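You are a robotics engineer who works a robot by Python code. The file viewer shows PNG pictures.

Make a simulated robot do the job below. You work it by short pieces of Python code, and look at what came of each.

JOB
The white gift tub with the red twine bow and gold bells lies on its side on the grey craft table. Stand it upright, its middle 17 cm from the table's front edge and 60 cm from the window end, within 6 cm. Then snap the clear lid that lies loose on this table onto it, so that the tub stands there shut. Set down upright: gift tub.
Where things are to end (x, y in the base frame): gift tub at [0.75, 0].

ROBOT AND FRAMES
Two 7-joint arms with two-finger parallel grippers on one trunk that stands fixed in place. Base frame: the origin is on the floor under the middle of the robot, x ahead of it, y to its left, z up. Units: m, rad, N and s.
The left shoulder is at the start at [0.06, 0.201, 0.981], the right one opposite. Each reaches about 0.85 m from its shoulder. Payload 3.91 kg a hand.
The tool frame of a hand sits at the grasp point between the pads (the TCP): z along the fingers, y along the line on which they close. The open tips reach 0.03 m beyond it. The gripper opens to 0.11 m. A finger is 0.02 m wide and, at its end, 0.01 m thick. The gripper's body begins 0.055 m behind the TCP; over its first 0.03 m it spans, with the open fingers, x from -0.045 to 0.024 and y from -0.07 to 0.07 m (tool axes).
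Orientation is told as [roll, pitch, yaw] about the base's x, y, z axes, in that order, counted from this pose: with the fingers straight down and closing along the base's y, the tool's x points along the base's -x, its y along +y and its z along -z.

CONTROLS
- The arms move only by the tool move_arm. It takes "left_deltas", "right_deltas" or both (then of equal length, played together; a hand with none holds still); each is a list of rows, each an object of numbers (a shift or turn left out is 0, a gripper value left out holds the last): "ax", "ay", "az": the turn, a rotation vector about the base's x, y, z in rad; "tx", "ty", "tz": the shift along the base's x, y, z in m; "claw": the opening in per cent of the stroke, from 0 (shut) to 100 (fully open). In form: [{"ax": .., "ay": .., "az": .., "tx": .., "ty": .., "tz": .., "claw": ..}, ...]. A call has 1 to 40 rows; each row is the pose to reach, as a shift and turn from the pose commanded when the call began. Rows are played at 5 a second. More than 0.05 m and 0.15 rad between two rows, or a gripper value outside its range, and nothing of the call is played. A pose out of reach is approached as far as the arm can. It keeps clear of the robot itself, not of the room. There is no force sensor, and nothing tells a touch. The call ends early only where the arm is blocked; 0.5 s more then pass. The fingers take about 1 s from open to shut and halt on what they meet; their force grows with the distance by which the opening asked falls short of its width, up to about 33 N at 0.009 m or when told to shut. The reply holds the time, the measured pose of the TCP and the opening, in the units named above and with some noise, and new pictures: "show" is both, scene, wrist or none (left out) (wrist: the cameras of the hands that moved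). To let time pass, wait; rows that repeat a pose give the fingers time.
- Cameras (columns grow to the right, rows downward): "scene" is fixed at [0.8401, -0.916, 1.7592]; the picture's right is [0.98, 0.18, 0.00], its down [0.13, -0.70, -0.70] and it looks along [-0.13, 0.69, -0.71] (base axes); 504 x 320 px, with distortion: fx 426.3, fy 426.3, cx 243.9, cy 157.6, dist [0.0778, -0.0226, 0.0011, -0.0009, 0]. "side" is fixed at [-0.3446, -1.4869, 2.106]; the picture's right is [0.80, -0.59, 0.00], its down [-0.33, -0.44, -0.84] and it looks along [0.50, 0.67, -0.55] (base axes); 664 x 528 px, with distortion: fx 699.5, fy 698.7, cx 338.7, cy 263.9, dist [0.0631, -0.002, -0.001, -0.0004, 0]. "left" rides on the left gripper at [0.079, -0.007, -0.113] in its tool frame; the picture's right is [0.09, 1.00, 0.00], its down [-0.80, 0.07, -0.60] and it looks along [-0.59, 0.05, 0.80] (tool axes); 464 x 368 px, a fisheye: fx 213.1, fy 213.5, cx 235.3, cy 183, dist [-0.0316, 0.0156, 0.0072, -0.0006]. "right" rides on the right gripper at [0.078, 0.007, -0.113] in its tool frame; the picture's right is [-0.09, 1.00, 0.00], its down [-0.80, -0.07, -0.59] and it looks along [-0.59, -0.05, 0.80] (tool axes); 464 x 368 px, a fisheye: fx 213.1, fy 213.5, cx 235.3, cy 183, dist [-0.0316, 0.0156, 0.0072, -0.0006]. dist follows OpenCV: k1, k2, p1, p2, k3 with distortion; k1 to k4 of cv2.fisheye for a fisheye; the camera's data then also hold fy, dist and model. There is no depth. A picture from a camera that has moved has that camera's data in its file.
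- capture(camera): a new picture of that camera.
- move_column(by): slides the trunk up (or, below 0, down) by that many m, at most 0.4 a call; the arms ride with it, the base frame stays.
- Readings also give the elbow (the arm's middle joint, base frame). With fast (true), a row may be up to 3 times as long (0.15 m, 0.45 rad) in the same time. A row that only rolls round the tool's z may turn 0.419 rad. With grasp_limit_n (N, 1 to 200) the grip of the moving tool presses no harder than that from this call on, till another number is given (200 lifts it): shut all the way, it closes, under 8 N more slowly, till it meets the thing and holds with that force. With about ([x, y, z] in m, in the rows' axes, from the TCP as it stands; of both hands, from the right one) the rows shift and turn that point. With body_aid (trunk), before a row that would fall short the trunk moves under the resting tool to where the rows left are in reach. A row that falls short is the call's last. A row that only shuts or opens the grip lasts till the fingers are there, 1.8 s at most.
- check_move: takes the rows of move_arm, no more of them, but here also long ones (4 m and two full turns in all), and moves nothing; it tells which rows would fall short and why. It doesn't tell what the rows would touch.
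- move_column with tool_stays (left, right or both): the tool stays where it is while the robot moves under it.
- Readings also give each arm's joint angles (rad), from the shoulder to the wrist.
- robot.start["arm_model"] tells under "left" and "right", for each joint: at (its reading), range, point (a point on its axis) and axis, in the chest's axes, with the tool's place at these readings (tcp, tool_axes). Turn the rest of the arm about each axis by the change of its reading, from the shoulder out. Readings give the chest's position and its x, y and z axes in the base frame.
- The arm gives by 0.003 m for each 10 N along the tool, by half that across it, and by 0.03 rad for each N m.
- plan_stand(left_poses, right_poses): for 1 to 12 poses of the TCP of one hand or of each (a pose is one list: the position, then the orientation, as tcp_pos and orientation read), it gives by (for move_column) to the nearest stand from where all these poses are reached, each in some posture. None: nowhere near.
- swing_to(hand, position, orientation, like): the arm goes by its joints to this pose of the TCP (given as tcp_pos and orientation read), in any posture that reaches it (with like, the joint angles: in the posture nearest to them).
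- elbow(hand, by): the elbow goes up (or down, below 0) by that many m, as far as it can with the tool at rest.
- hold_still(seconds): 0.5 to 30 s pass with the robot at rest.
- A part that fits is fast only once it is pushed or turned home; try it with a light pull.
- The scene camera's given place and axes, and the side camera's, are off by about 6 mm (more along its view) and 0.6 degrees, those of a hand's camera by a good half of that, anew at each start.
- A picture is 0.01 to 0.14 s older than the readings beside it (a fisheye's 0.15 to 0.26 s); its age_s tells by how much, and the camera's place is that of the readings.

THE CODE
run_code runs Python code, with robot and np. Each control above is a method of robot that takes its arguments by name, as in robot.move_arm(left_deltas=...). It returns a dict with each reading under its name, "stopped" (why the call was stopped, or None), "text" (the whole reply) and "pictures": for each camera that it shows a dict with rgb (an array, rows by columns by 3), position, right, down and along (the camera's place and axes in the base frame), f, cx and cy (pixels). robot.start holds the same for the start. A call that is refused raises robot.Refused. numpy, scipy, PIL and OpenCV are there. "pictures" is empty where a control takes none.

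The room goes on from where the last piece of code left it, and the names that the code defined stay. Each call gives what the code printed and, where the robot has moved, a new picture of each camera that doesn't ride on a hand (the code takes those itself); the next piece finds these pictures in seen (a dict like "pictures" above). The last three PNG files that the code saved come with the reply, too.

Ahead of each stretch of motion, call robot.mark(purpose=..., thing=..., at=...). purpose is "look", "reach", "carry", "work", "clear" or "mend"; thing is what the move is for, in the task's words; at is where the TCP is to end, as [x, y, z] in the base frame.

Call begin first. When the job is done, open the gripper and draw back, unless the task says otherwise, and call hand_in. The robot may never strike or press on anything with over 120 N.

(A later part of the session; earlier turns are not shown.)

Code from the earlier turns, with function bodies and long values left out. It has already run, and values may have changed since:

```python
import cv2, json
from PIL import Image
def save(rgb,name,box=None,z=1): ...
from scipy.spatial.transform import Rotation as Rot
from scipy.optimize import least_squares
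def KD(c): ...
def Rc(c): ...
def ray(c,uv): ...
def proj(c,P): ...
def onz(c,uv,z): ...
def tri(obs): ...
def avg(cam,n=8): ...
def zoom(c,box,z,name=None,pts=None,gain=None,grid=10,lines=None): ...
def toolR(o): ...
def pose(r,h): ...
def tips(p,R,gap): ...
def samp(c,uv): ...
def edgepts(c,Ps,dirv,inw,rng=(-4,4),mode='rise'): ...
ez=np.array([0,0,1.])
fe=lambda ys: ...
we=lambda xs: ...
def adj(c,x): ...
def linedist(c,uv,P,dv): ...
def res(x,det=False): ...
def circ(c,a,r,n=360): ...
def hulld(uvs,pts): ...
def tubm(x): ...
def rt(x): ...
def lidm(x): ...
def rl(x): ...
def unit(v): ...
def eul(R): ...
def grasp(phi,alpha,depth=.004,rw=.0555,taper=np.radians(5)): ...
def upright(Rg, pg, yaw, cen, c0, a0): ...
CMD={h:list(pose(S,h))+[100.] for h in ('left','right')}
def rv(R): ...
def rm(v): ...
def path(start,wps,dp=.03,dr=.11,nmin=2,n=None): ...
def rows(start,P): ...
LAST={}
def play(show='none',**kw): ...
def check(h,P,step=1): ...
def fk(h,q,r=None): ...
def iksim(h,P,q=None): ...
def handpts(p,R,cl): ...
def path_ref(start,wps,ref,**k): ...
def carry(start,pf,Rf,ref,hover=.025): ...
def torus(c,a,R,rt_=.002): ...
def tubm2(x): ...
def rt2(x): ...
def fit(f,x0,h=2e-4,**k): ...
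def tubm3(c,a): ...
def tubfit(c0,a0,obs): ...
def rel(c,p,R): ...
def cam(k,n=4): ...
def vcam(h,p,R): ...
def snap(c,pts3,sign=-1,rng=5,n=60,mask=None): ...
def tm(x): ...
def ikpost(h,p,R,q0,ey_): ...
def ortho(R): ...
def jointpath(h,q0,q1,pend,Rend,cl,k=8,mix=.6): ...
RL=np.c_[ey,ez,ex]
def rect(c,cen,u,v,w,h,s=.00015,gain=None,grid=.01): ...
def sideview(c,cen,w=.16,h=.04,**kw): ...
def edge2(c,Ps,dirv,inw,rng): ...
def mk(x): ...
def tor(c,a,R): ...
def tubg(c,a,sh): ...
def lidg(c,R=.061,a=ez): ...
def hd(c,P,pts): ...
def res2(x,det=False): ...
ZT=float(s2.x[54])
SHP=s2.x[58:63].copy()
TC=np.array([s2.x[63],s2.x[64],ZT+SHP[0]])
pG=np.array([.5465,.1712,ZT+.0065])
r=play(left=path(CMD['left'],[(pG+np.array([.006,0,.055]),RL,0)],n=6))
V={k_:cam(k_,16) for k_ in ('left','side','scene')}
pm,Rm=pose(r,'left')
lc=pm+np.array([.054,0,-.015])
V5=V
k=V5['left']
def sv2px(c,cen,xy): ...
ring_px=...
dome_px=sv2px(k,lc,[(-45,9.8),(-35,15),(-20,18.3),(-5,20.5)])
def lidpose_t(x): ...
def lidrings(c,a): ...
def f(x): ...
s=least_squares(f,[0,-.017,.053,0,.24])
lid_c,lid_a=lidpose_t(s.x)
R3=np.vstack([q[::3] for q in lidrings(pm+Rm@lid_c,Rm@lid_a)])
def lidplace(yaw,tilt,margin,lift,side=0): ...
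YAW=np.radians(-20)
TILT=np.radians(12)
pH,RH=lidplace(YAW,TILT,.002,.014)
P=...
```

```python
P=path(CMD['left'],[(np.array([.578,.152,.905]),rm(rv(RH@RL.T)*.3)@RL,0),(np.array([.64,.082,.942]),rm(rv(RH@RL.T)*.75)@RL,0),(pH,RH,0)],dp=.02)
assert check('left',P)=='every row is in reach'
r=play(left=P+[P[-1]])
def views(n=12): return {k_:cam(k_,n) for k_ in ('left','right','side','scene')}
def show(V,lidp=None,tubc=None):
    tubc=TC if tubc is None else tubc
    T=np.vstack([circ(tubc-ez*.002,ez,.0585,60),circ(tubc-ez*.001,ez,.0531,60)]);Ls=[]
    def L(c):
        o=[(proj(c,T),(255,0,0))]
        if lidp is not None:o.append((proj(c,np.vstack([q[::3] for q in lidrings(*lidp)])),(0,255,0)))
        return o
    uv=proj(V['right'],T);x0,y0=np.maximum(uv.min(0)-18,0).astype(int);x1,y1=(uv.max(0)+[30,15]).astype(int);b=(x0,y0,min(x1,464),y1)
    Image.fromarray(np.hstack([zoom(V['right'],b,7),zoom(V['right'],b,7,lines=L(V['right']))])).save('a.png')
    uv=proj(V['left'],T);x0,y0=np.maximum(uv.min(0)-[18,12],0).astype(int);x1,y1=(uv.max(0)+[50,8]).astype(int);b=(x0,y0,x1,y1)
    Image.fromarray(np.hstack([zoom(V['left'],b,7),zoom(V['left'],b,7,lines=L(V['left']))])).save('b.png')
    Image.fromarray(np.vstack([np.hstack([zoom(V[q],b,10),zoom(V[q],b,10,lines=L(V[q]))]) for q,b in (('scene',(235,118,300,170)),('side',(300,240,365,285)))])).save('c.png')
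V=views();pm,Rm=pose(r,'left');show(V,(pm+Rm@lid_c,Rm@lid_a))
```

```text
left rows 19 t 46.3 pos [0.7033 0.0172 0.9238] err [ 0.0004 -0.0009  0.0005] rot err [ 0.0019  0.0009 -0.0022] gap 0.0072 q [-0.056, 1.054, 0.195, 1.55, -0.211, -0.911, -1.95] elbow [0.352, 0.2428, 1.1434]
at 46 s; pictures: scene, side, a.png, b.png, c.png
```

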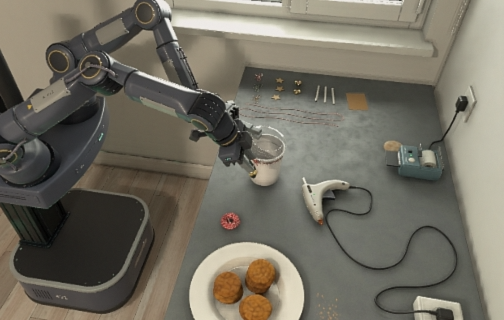

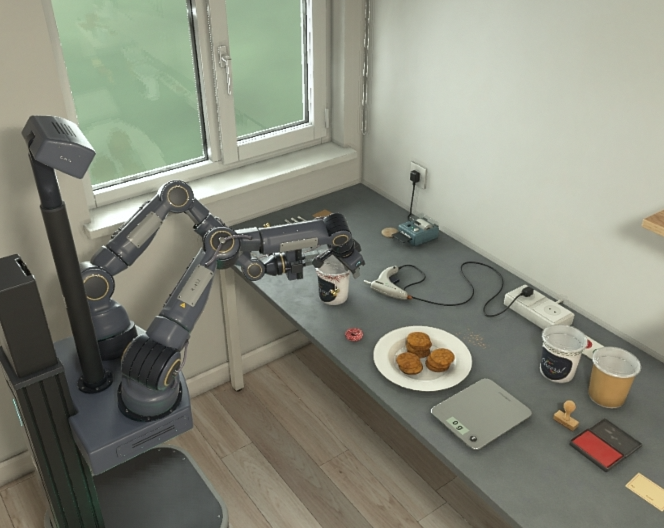

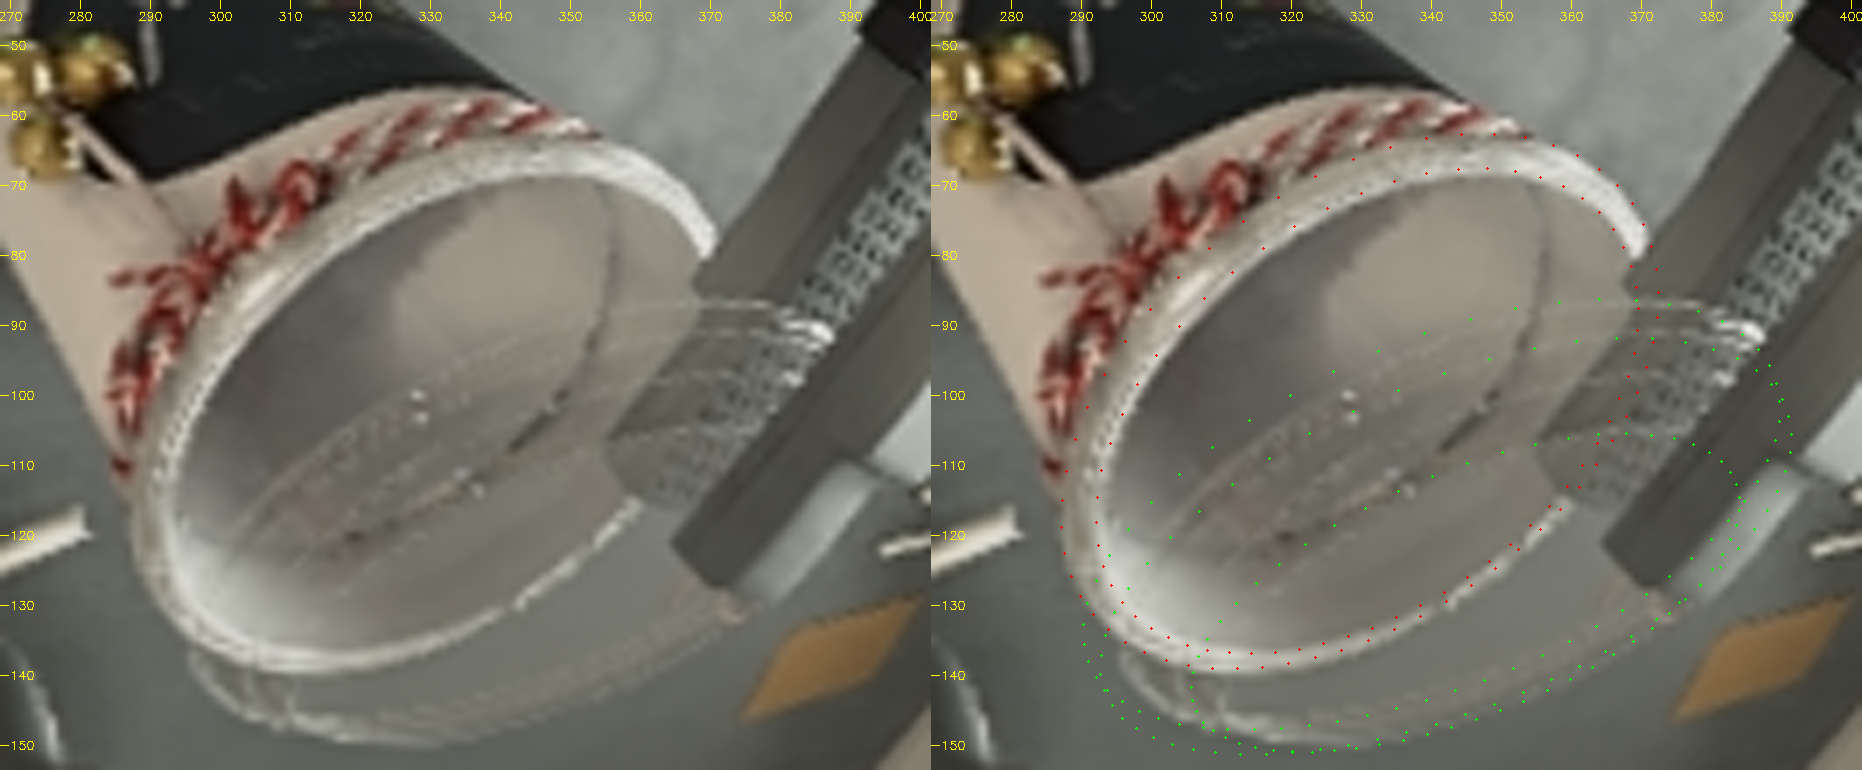

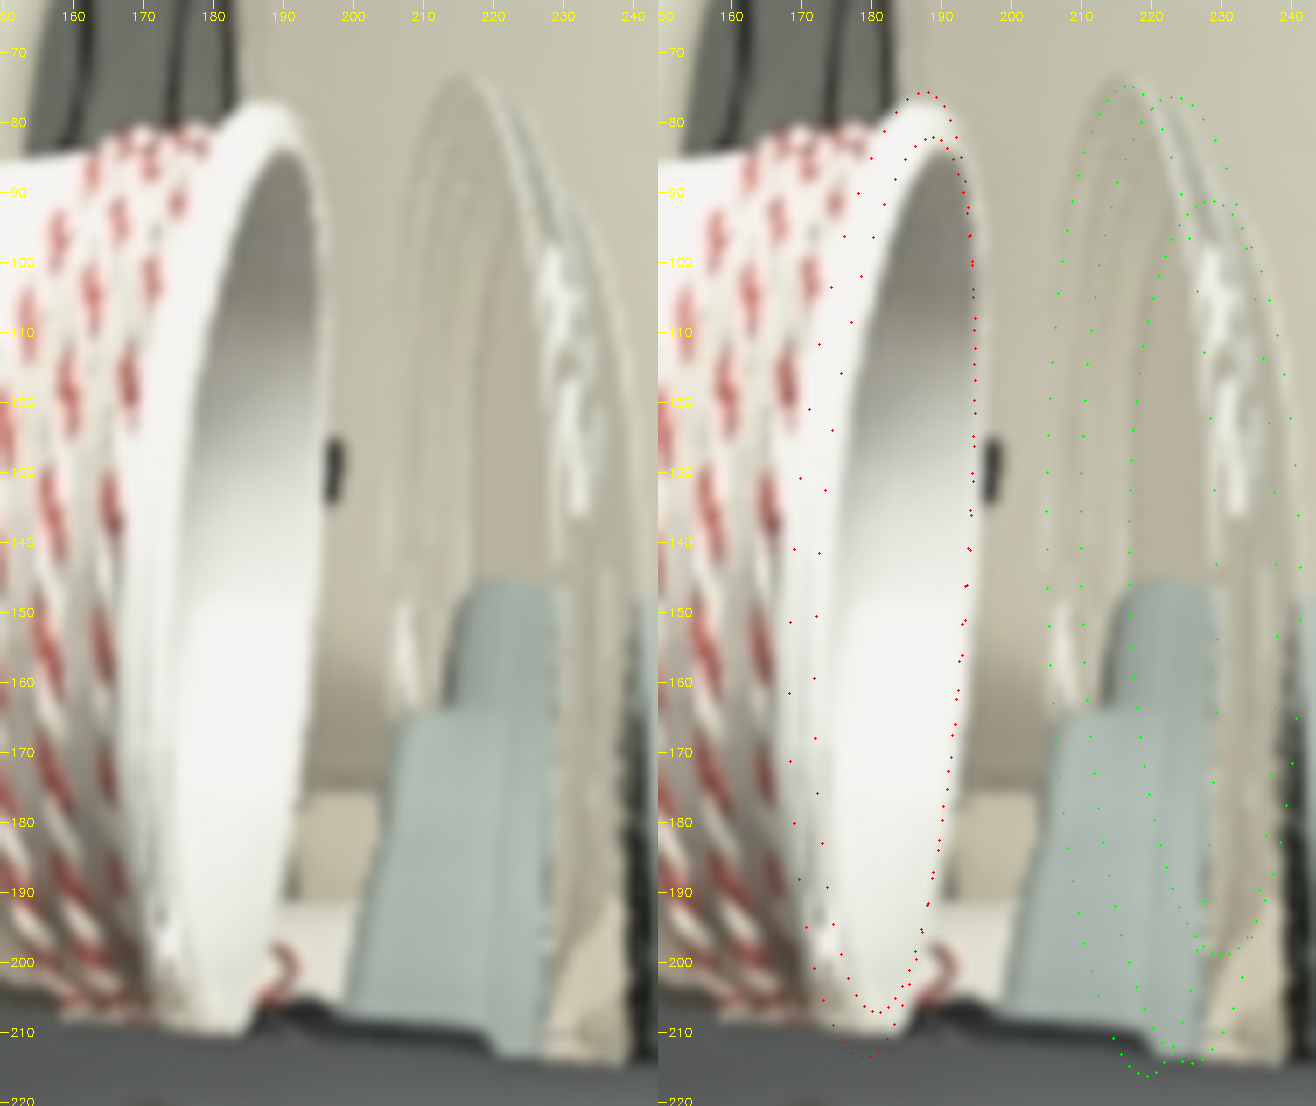

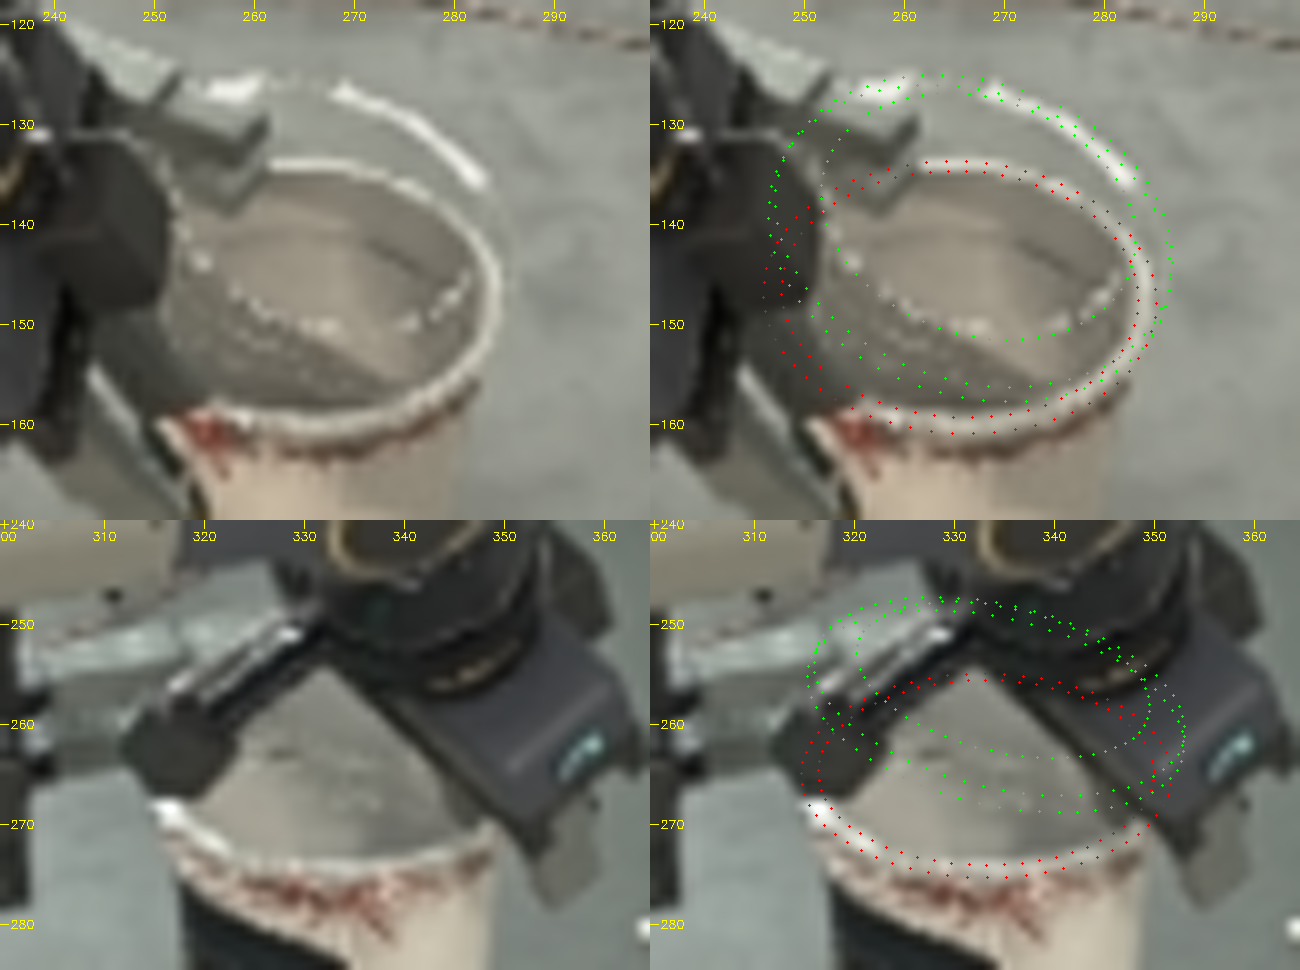

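```python
V6=views(40)
def enh(c,s=6,g=5):
    d=dict(c);a=c['rgb'].mean(2);hp=a-cv2.GaussianBlur(a,(0,0),s);d['rgb']=np.repeat((128+g*hp)[...,None],3,2);return d
zoom(enh(V6['right'],2.5,9),(280,75,400,160),12,'a.png')
zoom(enh(V6['left'],2.5,9),(165,62,250,220),8,'b.png')
zoom(enh(V6['scene'],2,6),(240,118,295,168),18,'c.png')
```

```text
at 46 s; pictures: a.png, b.png, c.png
```

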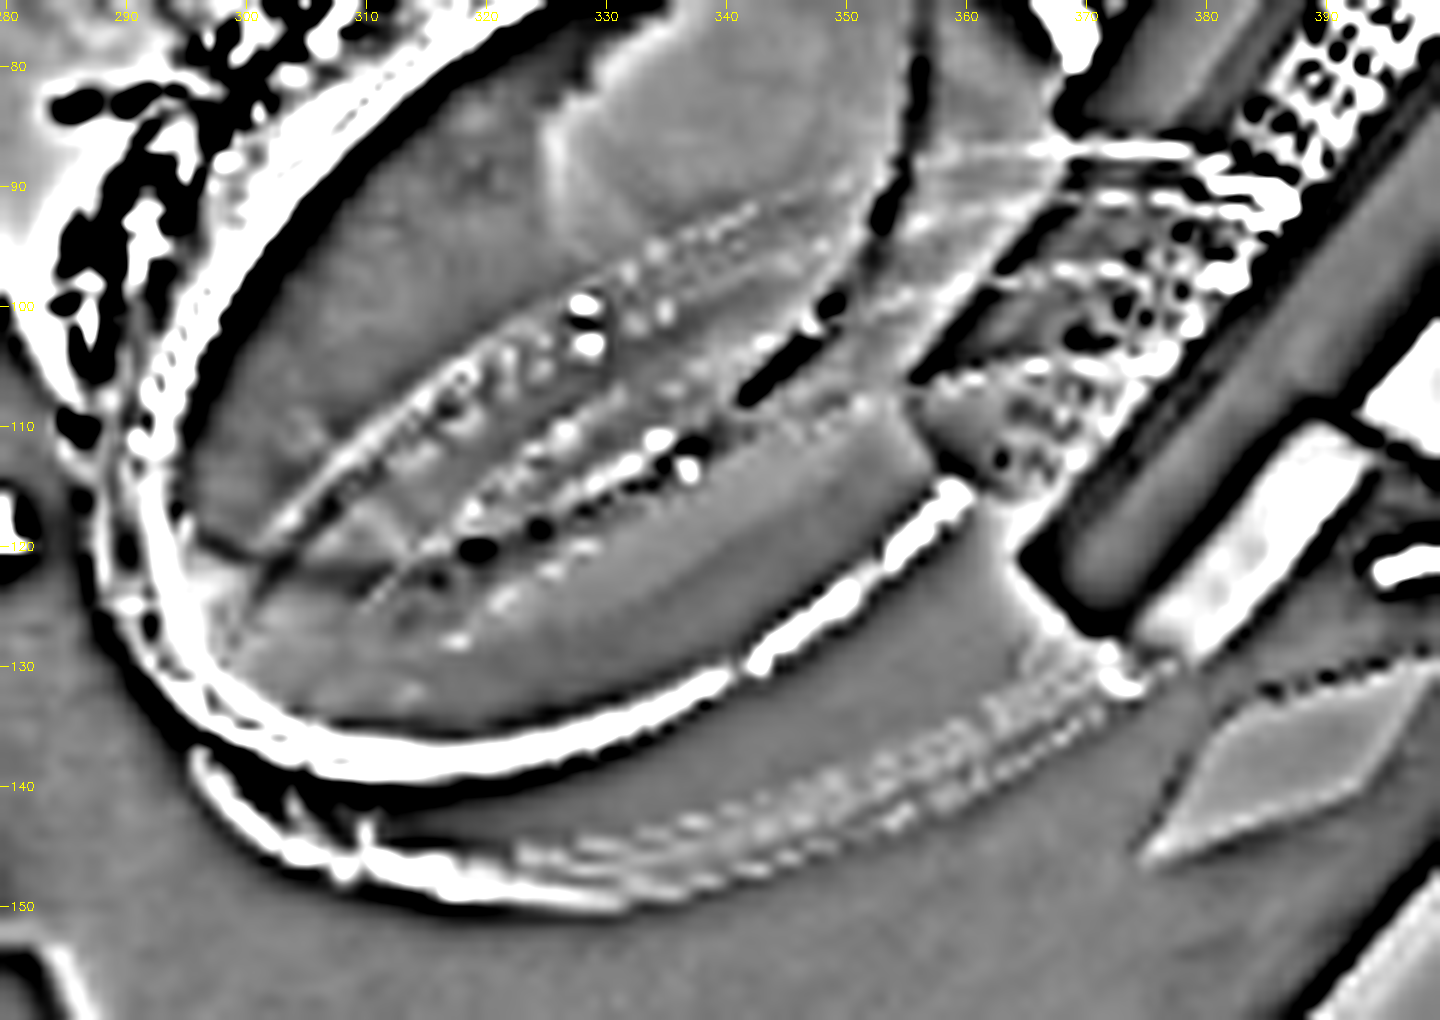

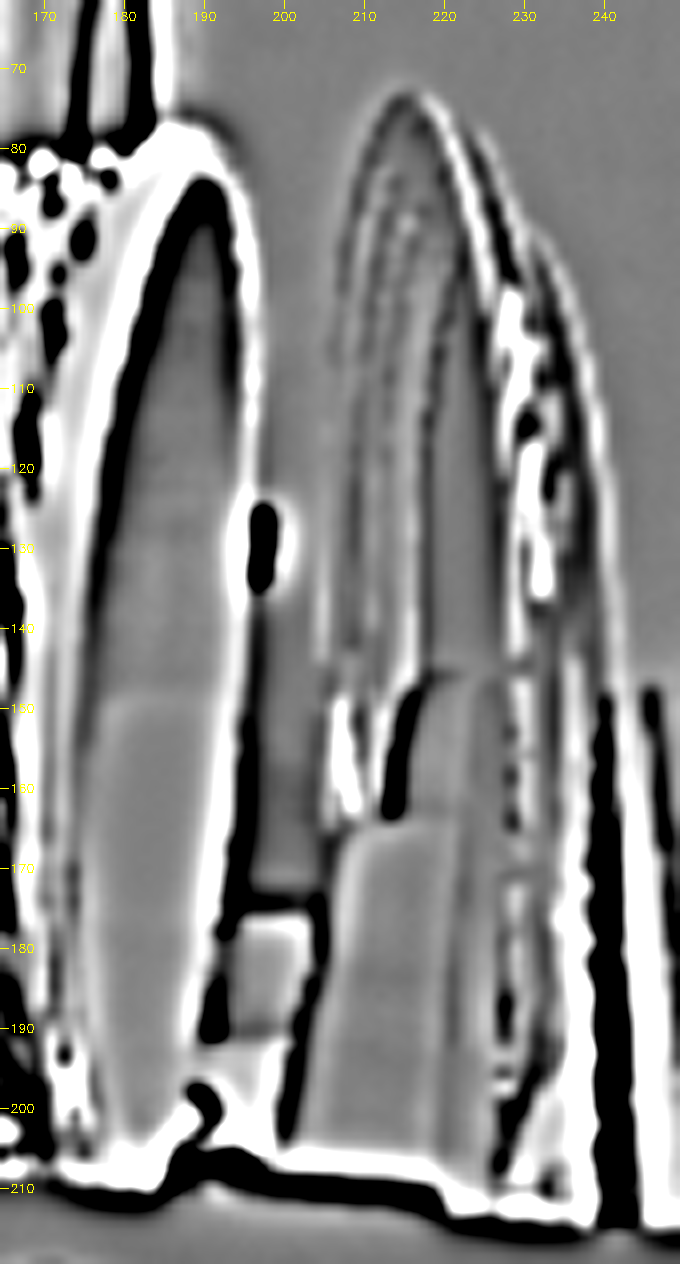

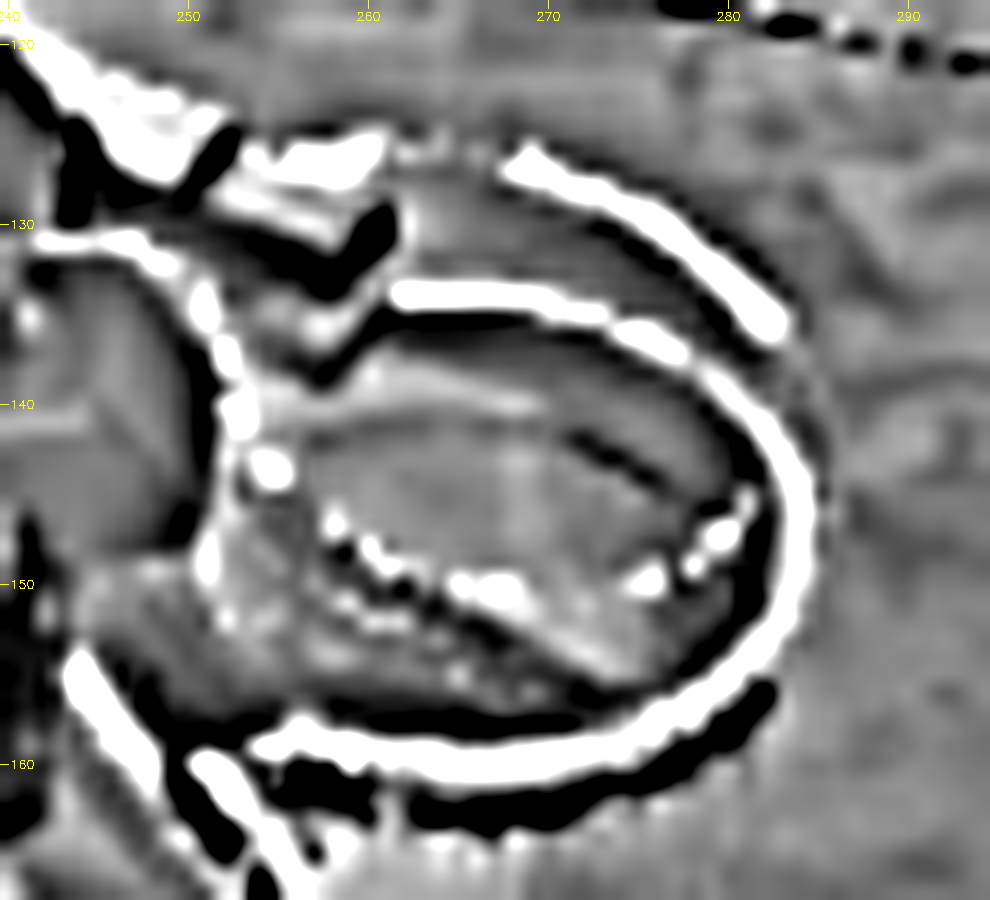

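```python
def jit(c,y):
    d=dict(c);d['position']=c['position']+y[:3];d['right'],d['down'],d['along']=Rc(c)@rm(y[3:]).T;return d
def lidm3(c,a,R): return circ(c,a,R,180),np.vstack([circ(c,a,R,180),circ(c+a*.005,a,R-.002,180),circ(c+a*.0075,a,R-.007,180),circ(c+a*.011,a,R-.0135,180)])
Lr_ring=[(377,86.8),(370,86.3),(360,86.6),(350,89),(342,91.3),(334,94.8),(326,99.2),(318,104.5),(310,110.7),(302,118),(295.3,137.5),(297,141)]
Lr_sil=[(302,145.3),(308,148),(318,149.8),(330,150.3),(340,148.5),(355,143.5),(365,138),(371,134)]
Ll_ring=[(215,72.7),(211,76),(208,84),(206.3,95),(205,115),(204.3,138),(205,160),(219,74.5),(222,81),(225,93),(226.7,108),(228,130),(228.3,142)]
Ll_sil=[(232,90),(236,98),(239,110),(241,130),(241.7,145),(224,78),(228,84.5)]
m=tubg(TC,-ez,SHP)
Tr_o=snap(V6['right'],m[0],rng=3,n=70,mask=lambda u:(u[1]>120 and u[0]<356) or (u[0]>357 and u[1]<76))
Tr_i=snap(V6['right'],m[2],1,rng=3,n=70,mask=lambda u:(u[1]<112 and u[0]<345) or (u[1]<76))
Tl_i=snap(V6['left'],m[2],1,rng=3.5,n=70,mask=lambda u:u[1]<135 and (u[0]<186 or u[1]<112))
Tl_o=snap(V6['left'],m[0],rng=3.5,n=70,mask=lambda u:(u[0]>186 and (u[1]<120 or 140<u[1]<188)) or (u[1]>207.5 and u[0]>176))
pm,Rm=pose(LAST['r'],'left');c0_,a0_=pm+Rm@lid_c,Rm@lid_a
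def f(x,det=False):
    cl=jit(V6['left'],x[:6]);cr=jit(V6['right'],x[6:12]);c_=c0_+x[12:15];a_=unit(a0_+np.r_[x[15:17],0]);L=lidm3(c_,a_,x[17])
    sh=SHP.copy();sh[1]=x[21];sh[4]=x[22];T=tubg(TC+x[18:21],-ez,sh)
    parts=[hd(cr,L[0],Lr_ring),hd(cr,L[1],Lr_sil),hd(cl,L[0],Ll_ring),hd(cl,L[1],Ll_sil),hd(cr,T[0],Tr_o),hd(cr,T[2],Tr_i),hd(cl,T[0],Tl_o),hd(cl,T[2],Tl_i)]
    if det:return parts,cl,cr,c_,a_,L,T
    return np.r_[np.concatenate(parts)/.6,x[:12]/np.tile([.001]*3+[.004]*3,2),x[18:21]/.0015,(x[17]-.0607)/.001,(x[21]-.0585)/.001]
s=least_squares(f,np.r_[np.zeros(17),.0607,0,0,0,.0585,.0531],loss='soft_l1',x_scale='jac');x=s.x
parts,cl_,cr_,c6,a6,L,T=f(x,True)
for p_ in parts:print(np.round(p_,1))
print('jit',x[:12],'\nlid',c6,a6,x[12:18],'\ntub',TC+x[18:21],x[21:])
d=np.array([np.cos(YAW),np.sin(YAW),0]);l=np.cross(ez,d);T6=TC+x[18:21]
print('lid-tub along %.4f side %.4f up %.4f'%((c6-T6)@d,(c6-T6)@l,(c6-T6)[2]),'tilt fwd %.1f side %.1f'%(np.degrees(np.arcsin(a6@d)),np.degrees(np.arcsin(a6@l))))
cov=np.linalg.inv(s.jac.T@s.jac);g_=np.zeros((3,len(x)));g_[:,12:15]=[d,l,ez];g_[:,18:21]=-np.array([d,l,ez]);print('sd',np.sqrt(np.diag(g_@cov@g_.T)))
zoom(cr_,(280,55,400,160),9,'a.png',lines=[(proj(cr_,L[1][::3]),(0,255,0)),(proj(cr_,np.vstack([T[0][::2],T[2][::2]])),(255,0,0))])
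zoom(cl_,(165,62,250,220),7,'b.png',lines=[(proj(cl_,L[1][::3]),(0,255,0)),(proj(cl_,np.vstack([T[0][::2],T[2][::2]])),(255,0,0)),(np.vstack([Tl_i,Tl_o]),(0,0,255))])
```

```text
[ 0.2  0.2 -0.3 -0.1 -0.4 -0.3  0.   0.3  0.4 -0.   0.2 -0.2]
[ 0.4  0.4 -0.3 -1.  -1.  -0.9 -0.3  0. ]
[ 0.8 -0.5 -0.8 -0.5  0.1 -0.2 -0.5  0.2  0.  -0.2  0.3  0.7  0.8]
[-0.5 -1.2 -1.2 -0.8 -0.9  1.9  1.1]
[ 0.   0.1  0.3  0.3 -0.2  0.3  0.1  0.   0.  -0.   0.   0.3  0.1  0.1 -0.1  0.3  0.3  0.2  0.   0.  -0.1 -0.4 -0.8 -0.4 -0.1  0.1  0.   0.4]
[ 0.1 -0.1 -0.3 -0.1 -0.1 -0.  -0.   0.1  0.2  0.3  0.1  0.1 -0.   0.2 -0.1  0.1  0.   0.   0.2  0.2  0.  -0.1  0.   0.1 -0.2  0.   0.  -0.1 -0.4 -0.5]
[-0.1 -0.1 -0.1 -0.1  0.5  0.2  0.1 -0.2  0.3  0.1  0.   0.2  0.4 -0.6  1.5 -0.8  0.1  1.4  0.1 -0.3 -0.5 -0.5 -0.7 -0.9 -0.4]
[-0.1 -0.1  0.1 -0.1 -0.2  0.1 -0.   0.4  0.2  0.4  0.3  0.1  0.1  0.1 -0.  -0.2 -0.2 -0.1  0.   0.3  0.4  0.4  0.3]
jit [-0.0009  0.0005 -0.0001 -0.0099 -0.0002 -0.001   0.0009 -0.     -0.0004 -0.0008 -0.0014 -0.0013] 
lid [0.7519 0.0005 0.9082] [ 0.2041 -0.0599  0.9771] [-0.0007  0.0033  0.0007  0.0082  0.0134  0.0602] 
tub [ 0.7501 -0.0023  0.8869] [0.0575 0.0522]
lid-tub along 0.0007 side 0.0032 up 0.0214 tilt fwd 12.3 side 0.8
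sd [0.0006 0.0005 0.0003]
at 46 s; pictures: a.png, b.png
```

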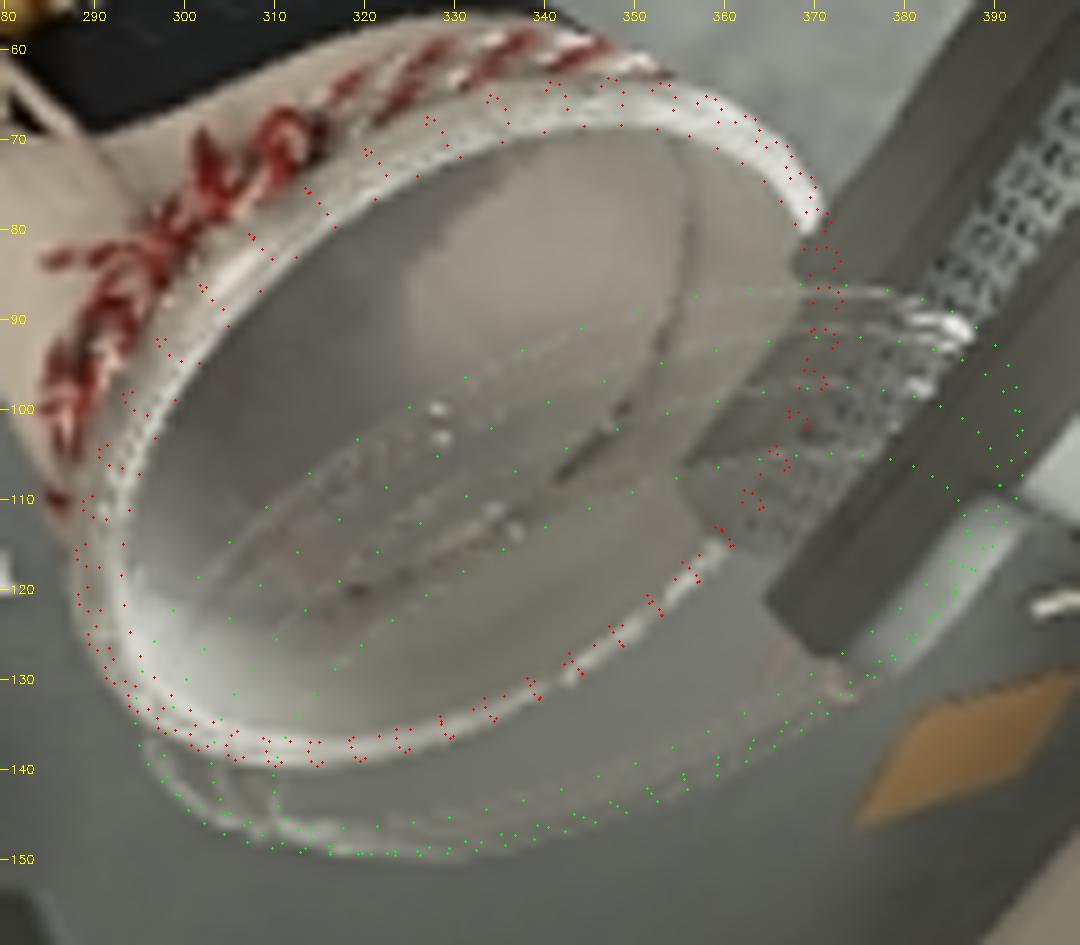

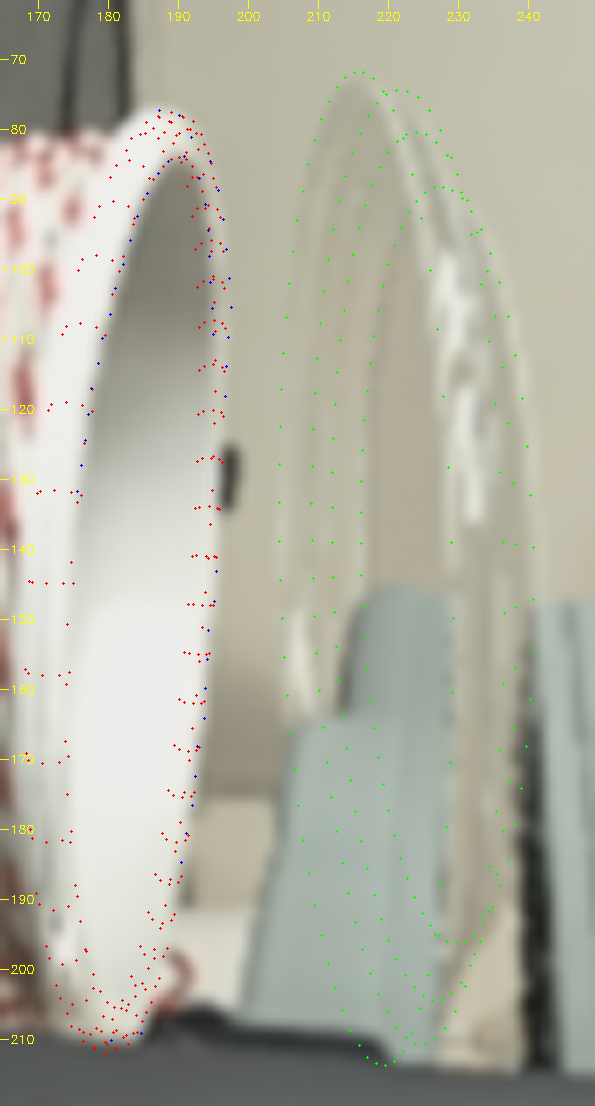

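```python
TC=T6.copy();SHP[1],SHP[4]=x[21],x[22];LR=x[17]
lid_c,lid_a=(c6-pm)@Rm,a6@Rm
p0_,R0_,_=CMD['left'];Q=rm(d*np.arcsin(a6@l))
print('side tilt after',np.degrees((Q@a6)@l))
def moved(dl): return (c6+dl+Q@(p0_-c6),Q@R0_,0)
w1=moved(d*.0023-l*.0032-ez*.005);w2=moved(d*.0021-l*.0032-ez*.0132)
r=play(left=path(CMD['left'],[w1,w2],n=6)+[w2])
V7=views(40);pm,Rm=pose(r,'left');c7,a7=pm+Rm@lid_c,Rm@lid_a
print('pred',(c7-TC)@np.c_[d,l,ez])
L=lidm3(c7,a7,LR);T=tubg(TC,-ez,SHP)
def ov(c): return [(proj(c,L[0][::3]),(0,255,0)),(proj(c,np.vstack([T[0][180:270],T[2][::2]])),(255,0,0))]
Image.fromarray(np.vstack([zoom(V7['right'],(275,55,400,155),9,lines=ov(V7['right'])),zoom(enh(V7['right'],2.5,8),(275,55,400,155),9)])).save('a.png')
Image.fromarray(np.hstack([zoom(V7['left'],(175,62,255,220),7,lines=ov(V7['left'])),zoom(enh(V7['left'],2.5,8),(175,62,255,220),7)])).save('b.png')
```

```text
side tilt after 0.017650142146603365
left rows 7 t 47.7 pos [0.7022 0.0154 0.9111] err [-0.0015  0.0012  0.001 ] rot err [-0.0021  0.0002 -0.0042] gap 0.0072 q [-0.059, 1.086, 0.187, 1.536, -0.218, -0.932, -1.955] elbow [0.3617, 0.2395, 1.1359]
pred [0.0003 0.0012 0.0088]
at 48 s; pictures: scene, side, a.png, b.png
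```

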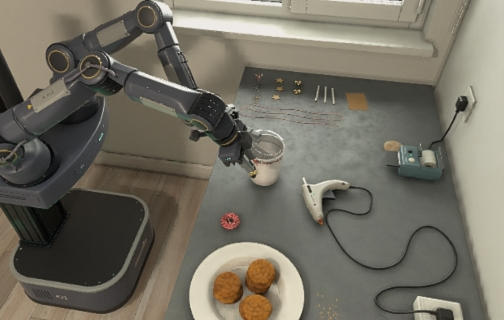

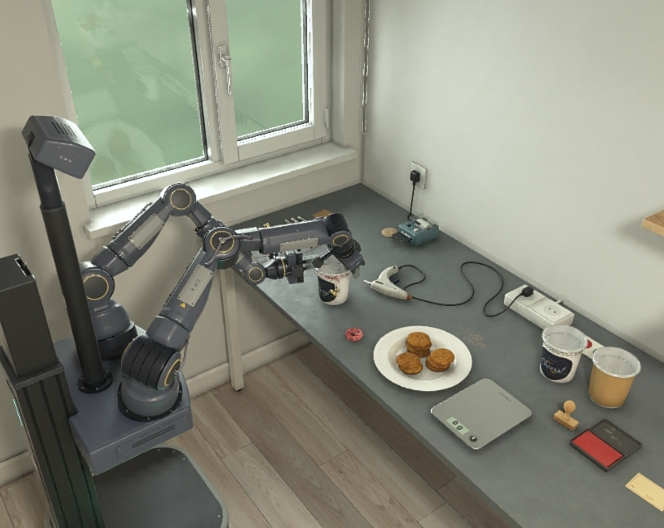

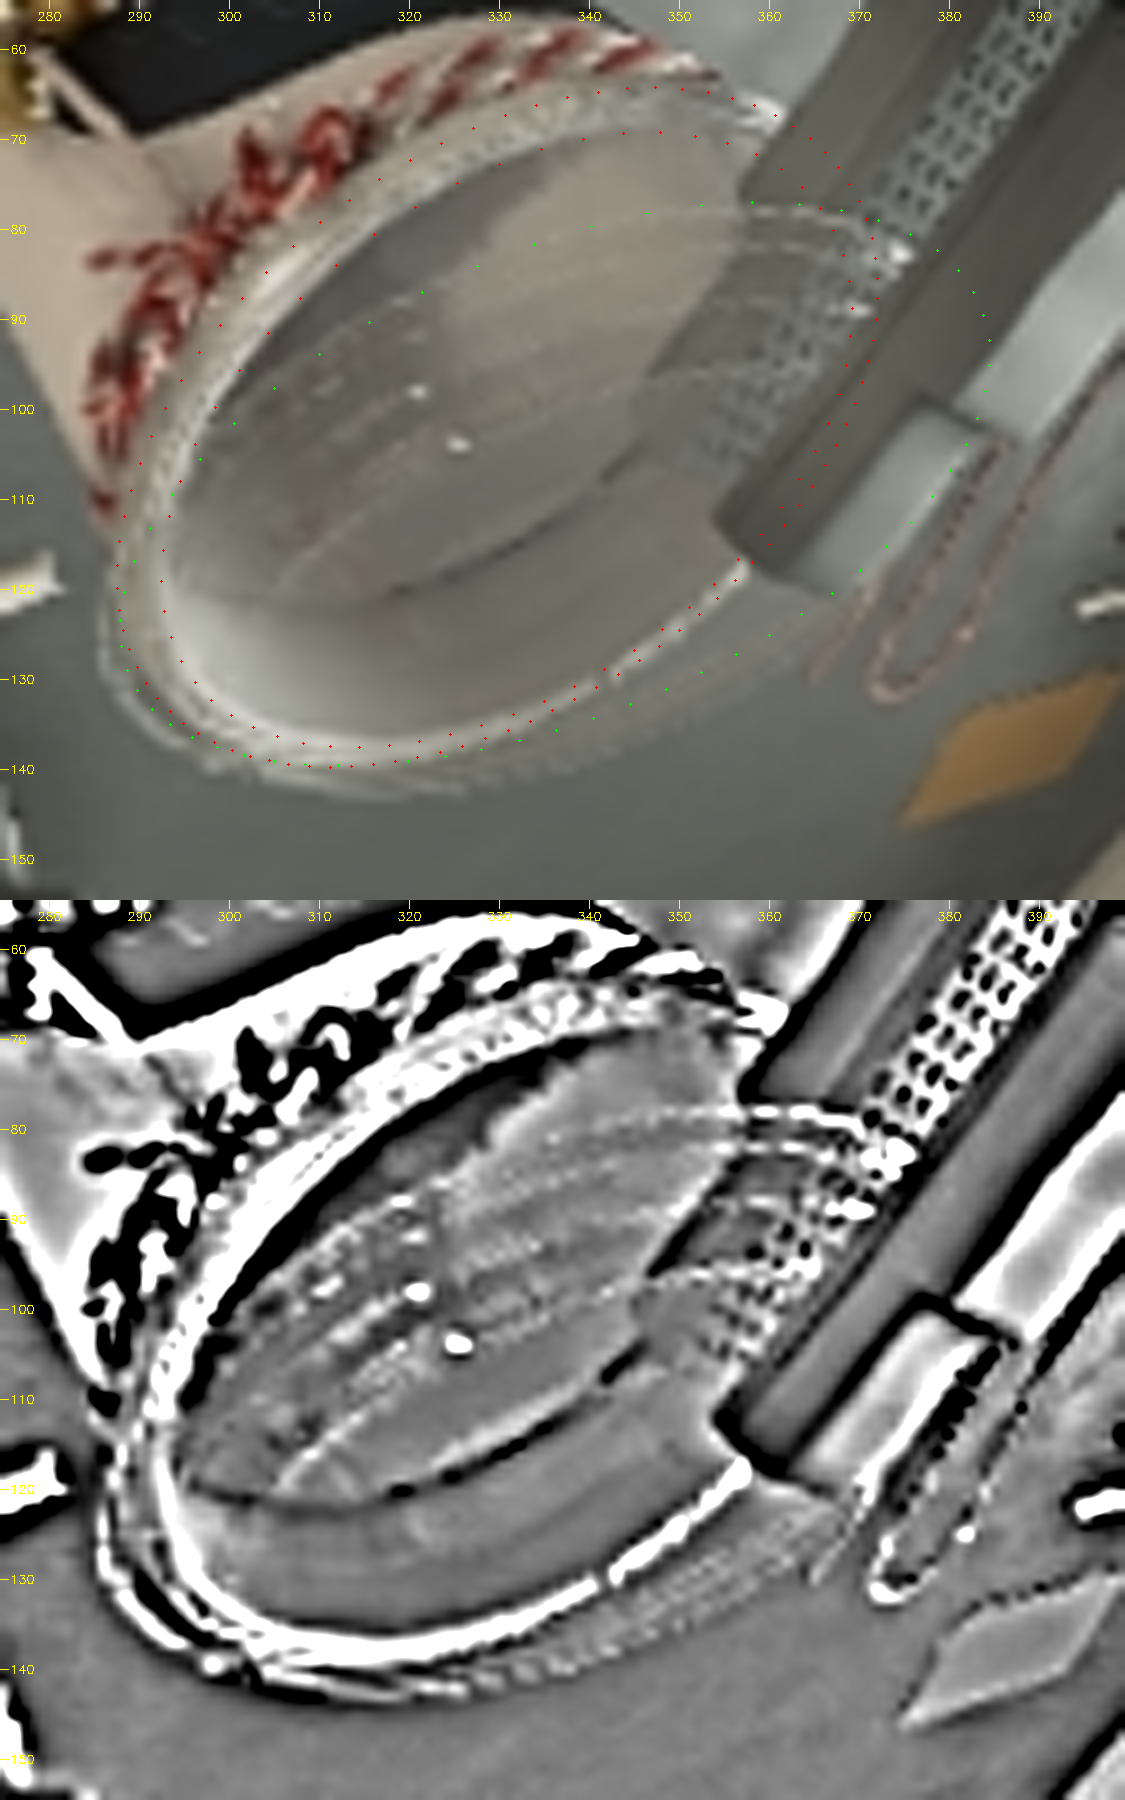

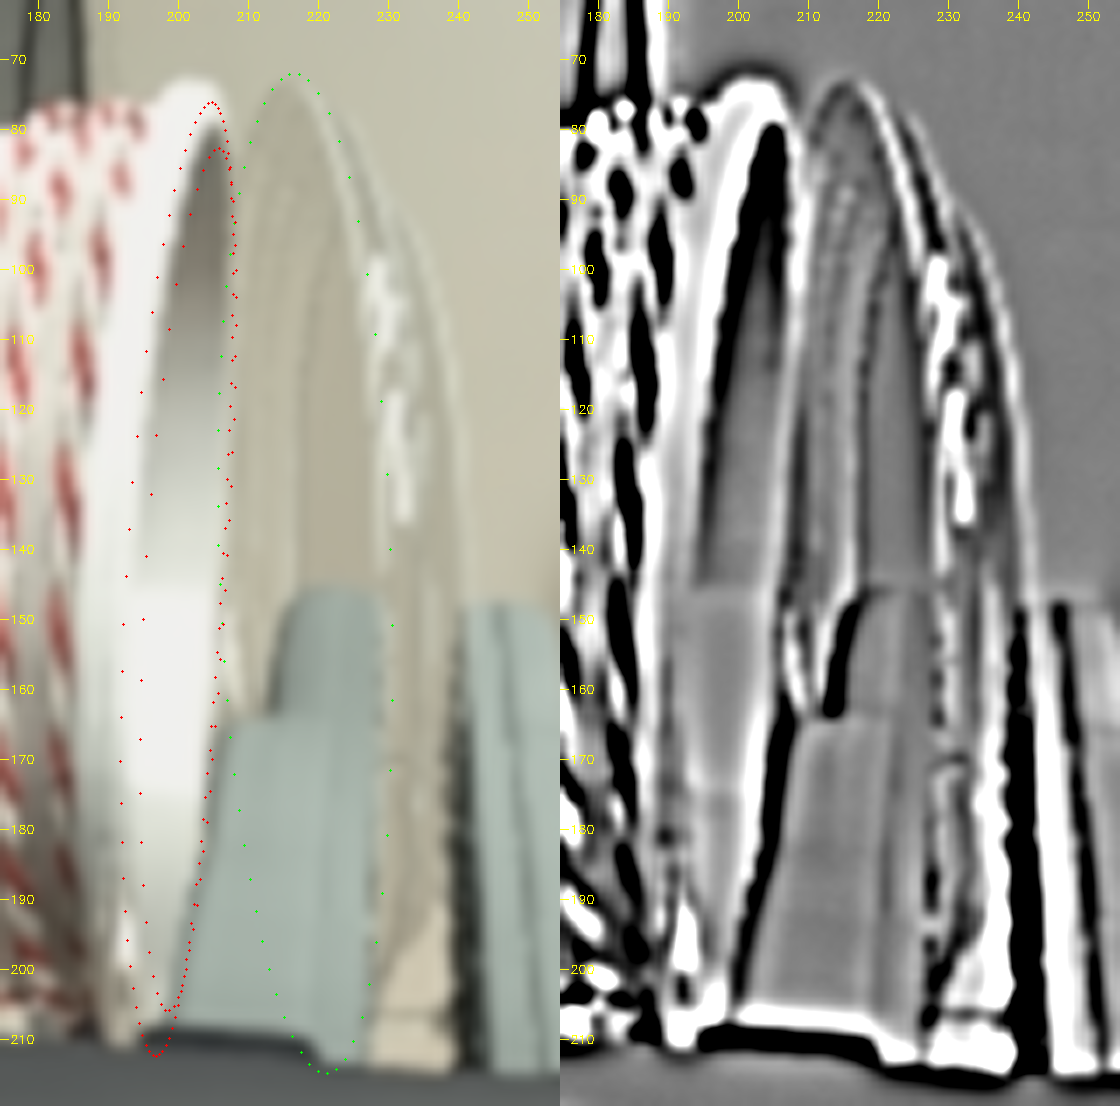

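```python
Lr_ring=[(368,78.5),(360,77.6),(350,78),(340,80),(330,83.2),(319,87.5),(310,93),(303,99),(285.5,122),(285.3,127),(287.7,132),(292.8,137.2)]
Lr_sil=[(298,140.2),(308,142.4),(318,143.1),(326,142.6),(338,140),(352,133.5),(362,127.5)]
Tl_i=np.array([(205,79.6),(202.5,83),(200,91),(197.5,104),(195.3,120),(194,136),(206.5,84),(207,95),(206.5,110)])
Tl_o=np.array([(202.3,72.6),(205.5,74.5),(207.6,79),(191.5,211.3)])
def f(x,det=False):
    cl=jit(V7['left'],x[:6]);cr=jit(V7['right'],x[6:12]);c_=c7+x[12:15];a_=unit(a7+np.r_[x[15:17],0]);L=lidm3(c_,a_,LR)
    T=tubg(TC+x[17:20],-ez,SHP)
    parts=[hd(cr,L[0],Lr_ring),hd(cr,L[1],Lr_sil),hd(cl,L[0],Ll_ring),hd(cl,L[1],Ll_sil),hd(cr,T[0],Tr_o),hd(cr,T[2],Tr_i),hd(cl,T[0],Tl_o),hd(cl,T[2],Tl_i)]
    if det:return parts,cl,cr,c_,a_,L,T
    return np.r_[np.concatenate(parts)/.6,x[:12]/np.tile([.002]*3+[.006]*3,2),x[17:20]/.001]
print('right picture shift',cv2.phaseCorrelate(V6['right']['rgb'][20:100,250:310].mean(2),V7['right']['rgb'][20:100,250:310].mean(2)))
s=least_squares(f,np.zeros(20),loss='soft_l1',x_scale='jac');x=s.x
parts,cl_,cr_,c7f,a7f,L,T=f(x,True)
for p_ in parts:print(np.round(p_,1))
T7=TC+x[17:20];print('jit',x[:12]);B=np.c_[d,l,ez]
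print('lid-tub',(c7f-T7)@B,'tilt',np.degrees(np.arcsin(a7f@B[:,:2])))
fw=unit(d-a7f*(a7f@d));print('far inner skirt',(c7f+fw*.058-T7)@B,'near',(c7f-fw*.058-T7)@B)
zoom(cr_,(275,55,400,155),9,'a.png',lines=[(proj(cr_,L[1][::3]),(0,255,0)),(proj(cr_,np.vstack([T[0][::2],T[2][::2]])),(255,0,0))])
zoom(cl_,(175,62,255,220),7,'b.png',lines=[(proj(cl_,L[1][::3]),(0,255,0)),(proj(cl_,np.vstack([T[0][::2],T[2][::2]])),(255,0,0))])
```

```text
right picture shift ((0.0203460970106093, 0.02499613137833734), 0.9941438722107665)
[-0.2 -0.   0.   0.1  0.2 -0.3 -0.1  0.6 -0.1 -0.2  0.3 -0.4]
[ 0.6  0.3 -0.4 -0.6 -0.7  0.1  0.2]
[ 0.7 -0.3 -0.6 -0.2  0.3 -0.1 -0.5 -0.1 -0.2 -0.3  0.3  0.9  1.1]
[-0.6 -1.2 -1.1 -0.4 -0.4  1.6  1. ]
[-0.1  0.   0.2  0.2 -0.3  0.2  0.1 -0.1 -0.1 -0.1 -0.   0.3  0.   0.1 -0.2  0.3  0.3  0.2  0.1  0.1 -0.1 -0.3 -0.8 -0.4 -0.   0.2  0.1  0.4]
[ 0.1 -0.1 -0.3 -0.1 -0.1 -0.  -0.   0.1  0.2  0.3  0.1  0.1 -0.   0.2 -0.1  0.1  0.   0.   0.1  0.2  0.  -0.1  0.   0.1 -0.1  0.1  0.1 -0.  -0.4 -0.4]
[-0.7  0.5 -0.1 -0.3]
[-0.2  0.3  0.1  0.1  0.   0.2 -0.3 -0.1  0.3]
jit [ 0.002  -0.0036 -0.0002 -0.0107 -0.0018 -0.0002  0.0003  0.0002 -0.0006  0.0007 -0.0029 -0.0005]
lid-tub [ 0.0027 -0.0016  0.009 ] tilt [12.1598  0.4996]
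far inner skirt [ 0.0594 -0.0017 -0.0033] near [-0.054  -0.0015  0.0212]
at 48 s; pictures: a.png, b.png
```

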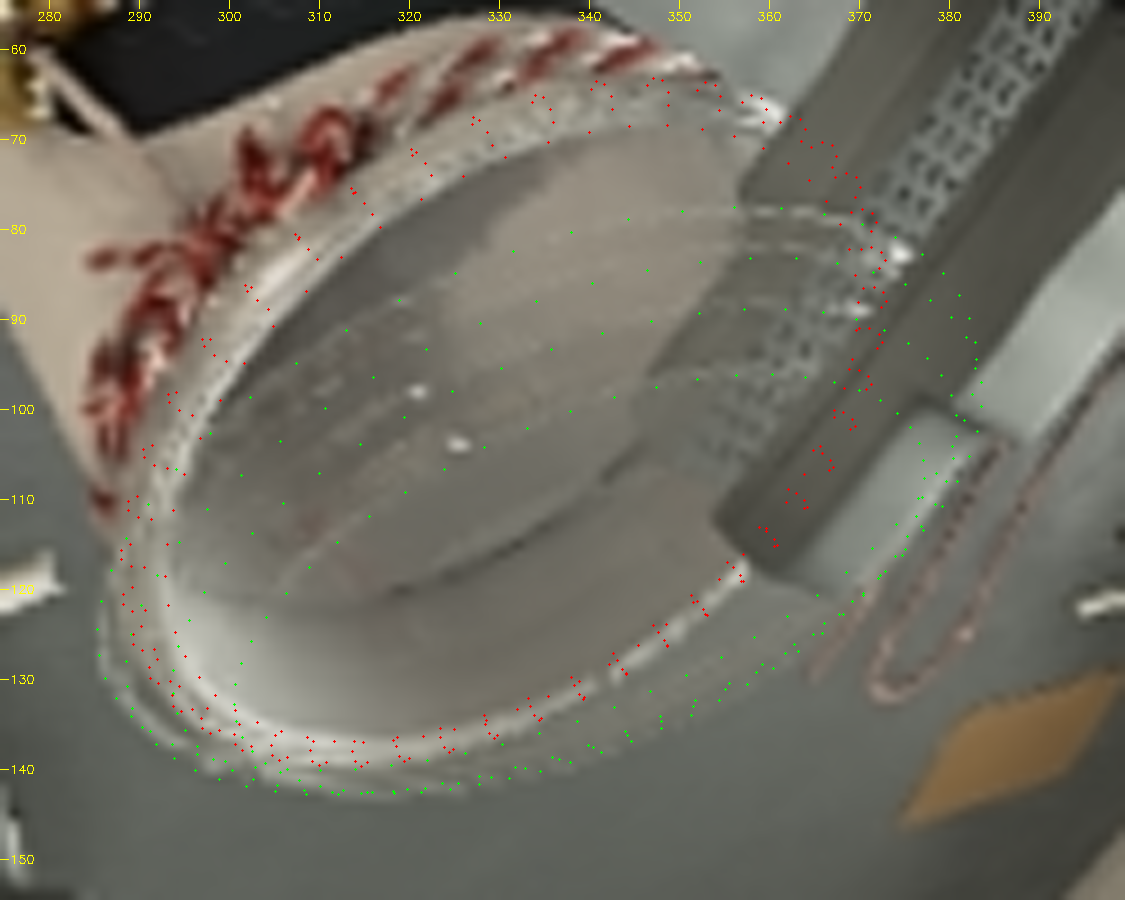

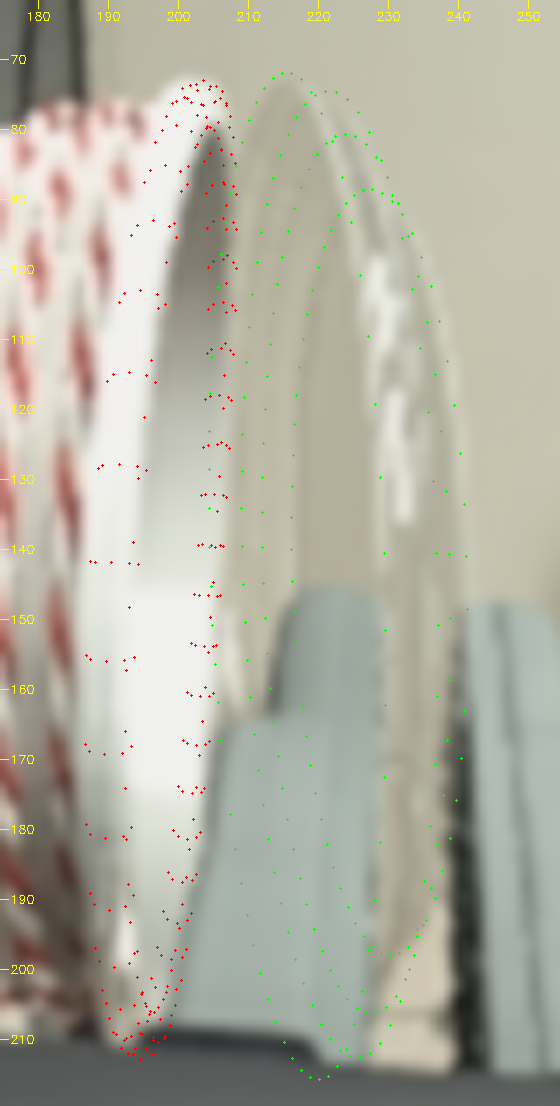

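```python
p0_,R0_,_=CMD['left']
w=(p0_+l*.0015-d*.0012-ez*.0012,R0_,0)
r=play(left=path(CMD['left'],[w],n=2)+[w])
V8=views(30)
def shift(a,b,box):
    x0,y0,x1,y1=box;A=a['rgb'][y0:y1,x0:x1].mean(2).astype(np.float32);Bm=b['rgb'][y0:y1,x0:x1].mean(2).astype(np.float32)
    W=np.eye(2,3,dtype=np.float32);_,W=cv2.findTransformECC(A,Bm,W,cv2.MOTION_TRANSLATION,(3,100,1e-6),None,3);return W[:,2]
print('right cam: tub',shift(V7['right'],V8['right'],(260,30,320,75)),'finger',shift(V7['right'],V8['right'],(355,92,392,122)),'table',shift(V7['right'],V8['right'],(385,100,430,148)))
print('left cam: tub rim',shift(V7['left'],V8['left'],(170,66,208,120)),'lid',shift(V7['left'],V8['left'],(220,70,245,140)))
Image.fromarray(np.vstack([zoom(V8['right'],(275,55,400,155),9),zoom(enh(V8['right'],2.5,8),(275,55,400,155),9)])).save('a.png')
Image.fromarray(np.hstack([zoom(V8['left'],(175,62,255,220),7),zoom(enh(V8['left'],2.5,8),(175,62,255,220),7)])).save('b.png')
```

```text
left rows 3 t 48.5 pos [0.7018 0.0154 0.9105] err [-0.0013 -0.0006  0.0016] rot err [-0.0059 -0.0016 -0.0032] gap 0.0072 q [-0.045, 1.089, 0.204, 1.539, -0.225, -0.937, -1.967] elbow [0.3598, 0.2427, 1.13]
right cam: tub [ 0.3478 -0.2321] finger [ 0.0762 -1.5076] table [-0.0028 -0.0426]
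left cam: tub rim [1.8514 0.3904] lid [-0.0363 -0.101 ]
at 49 s; pictures: scene, side, a.png, b.png
```

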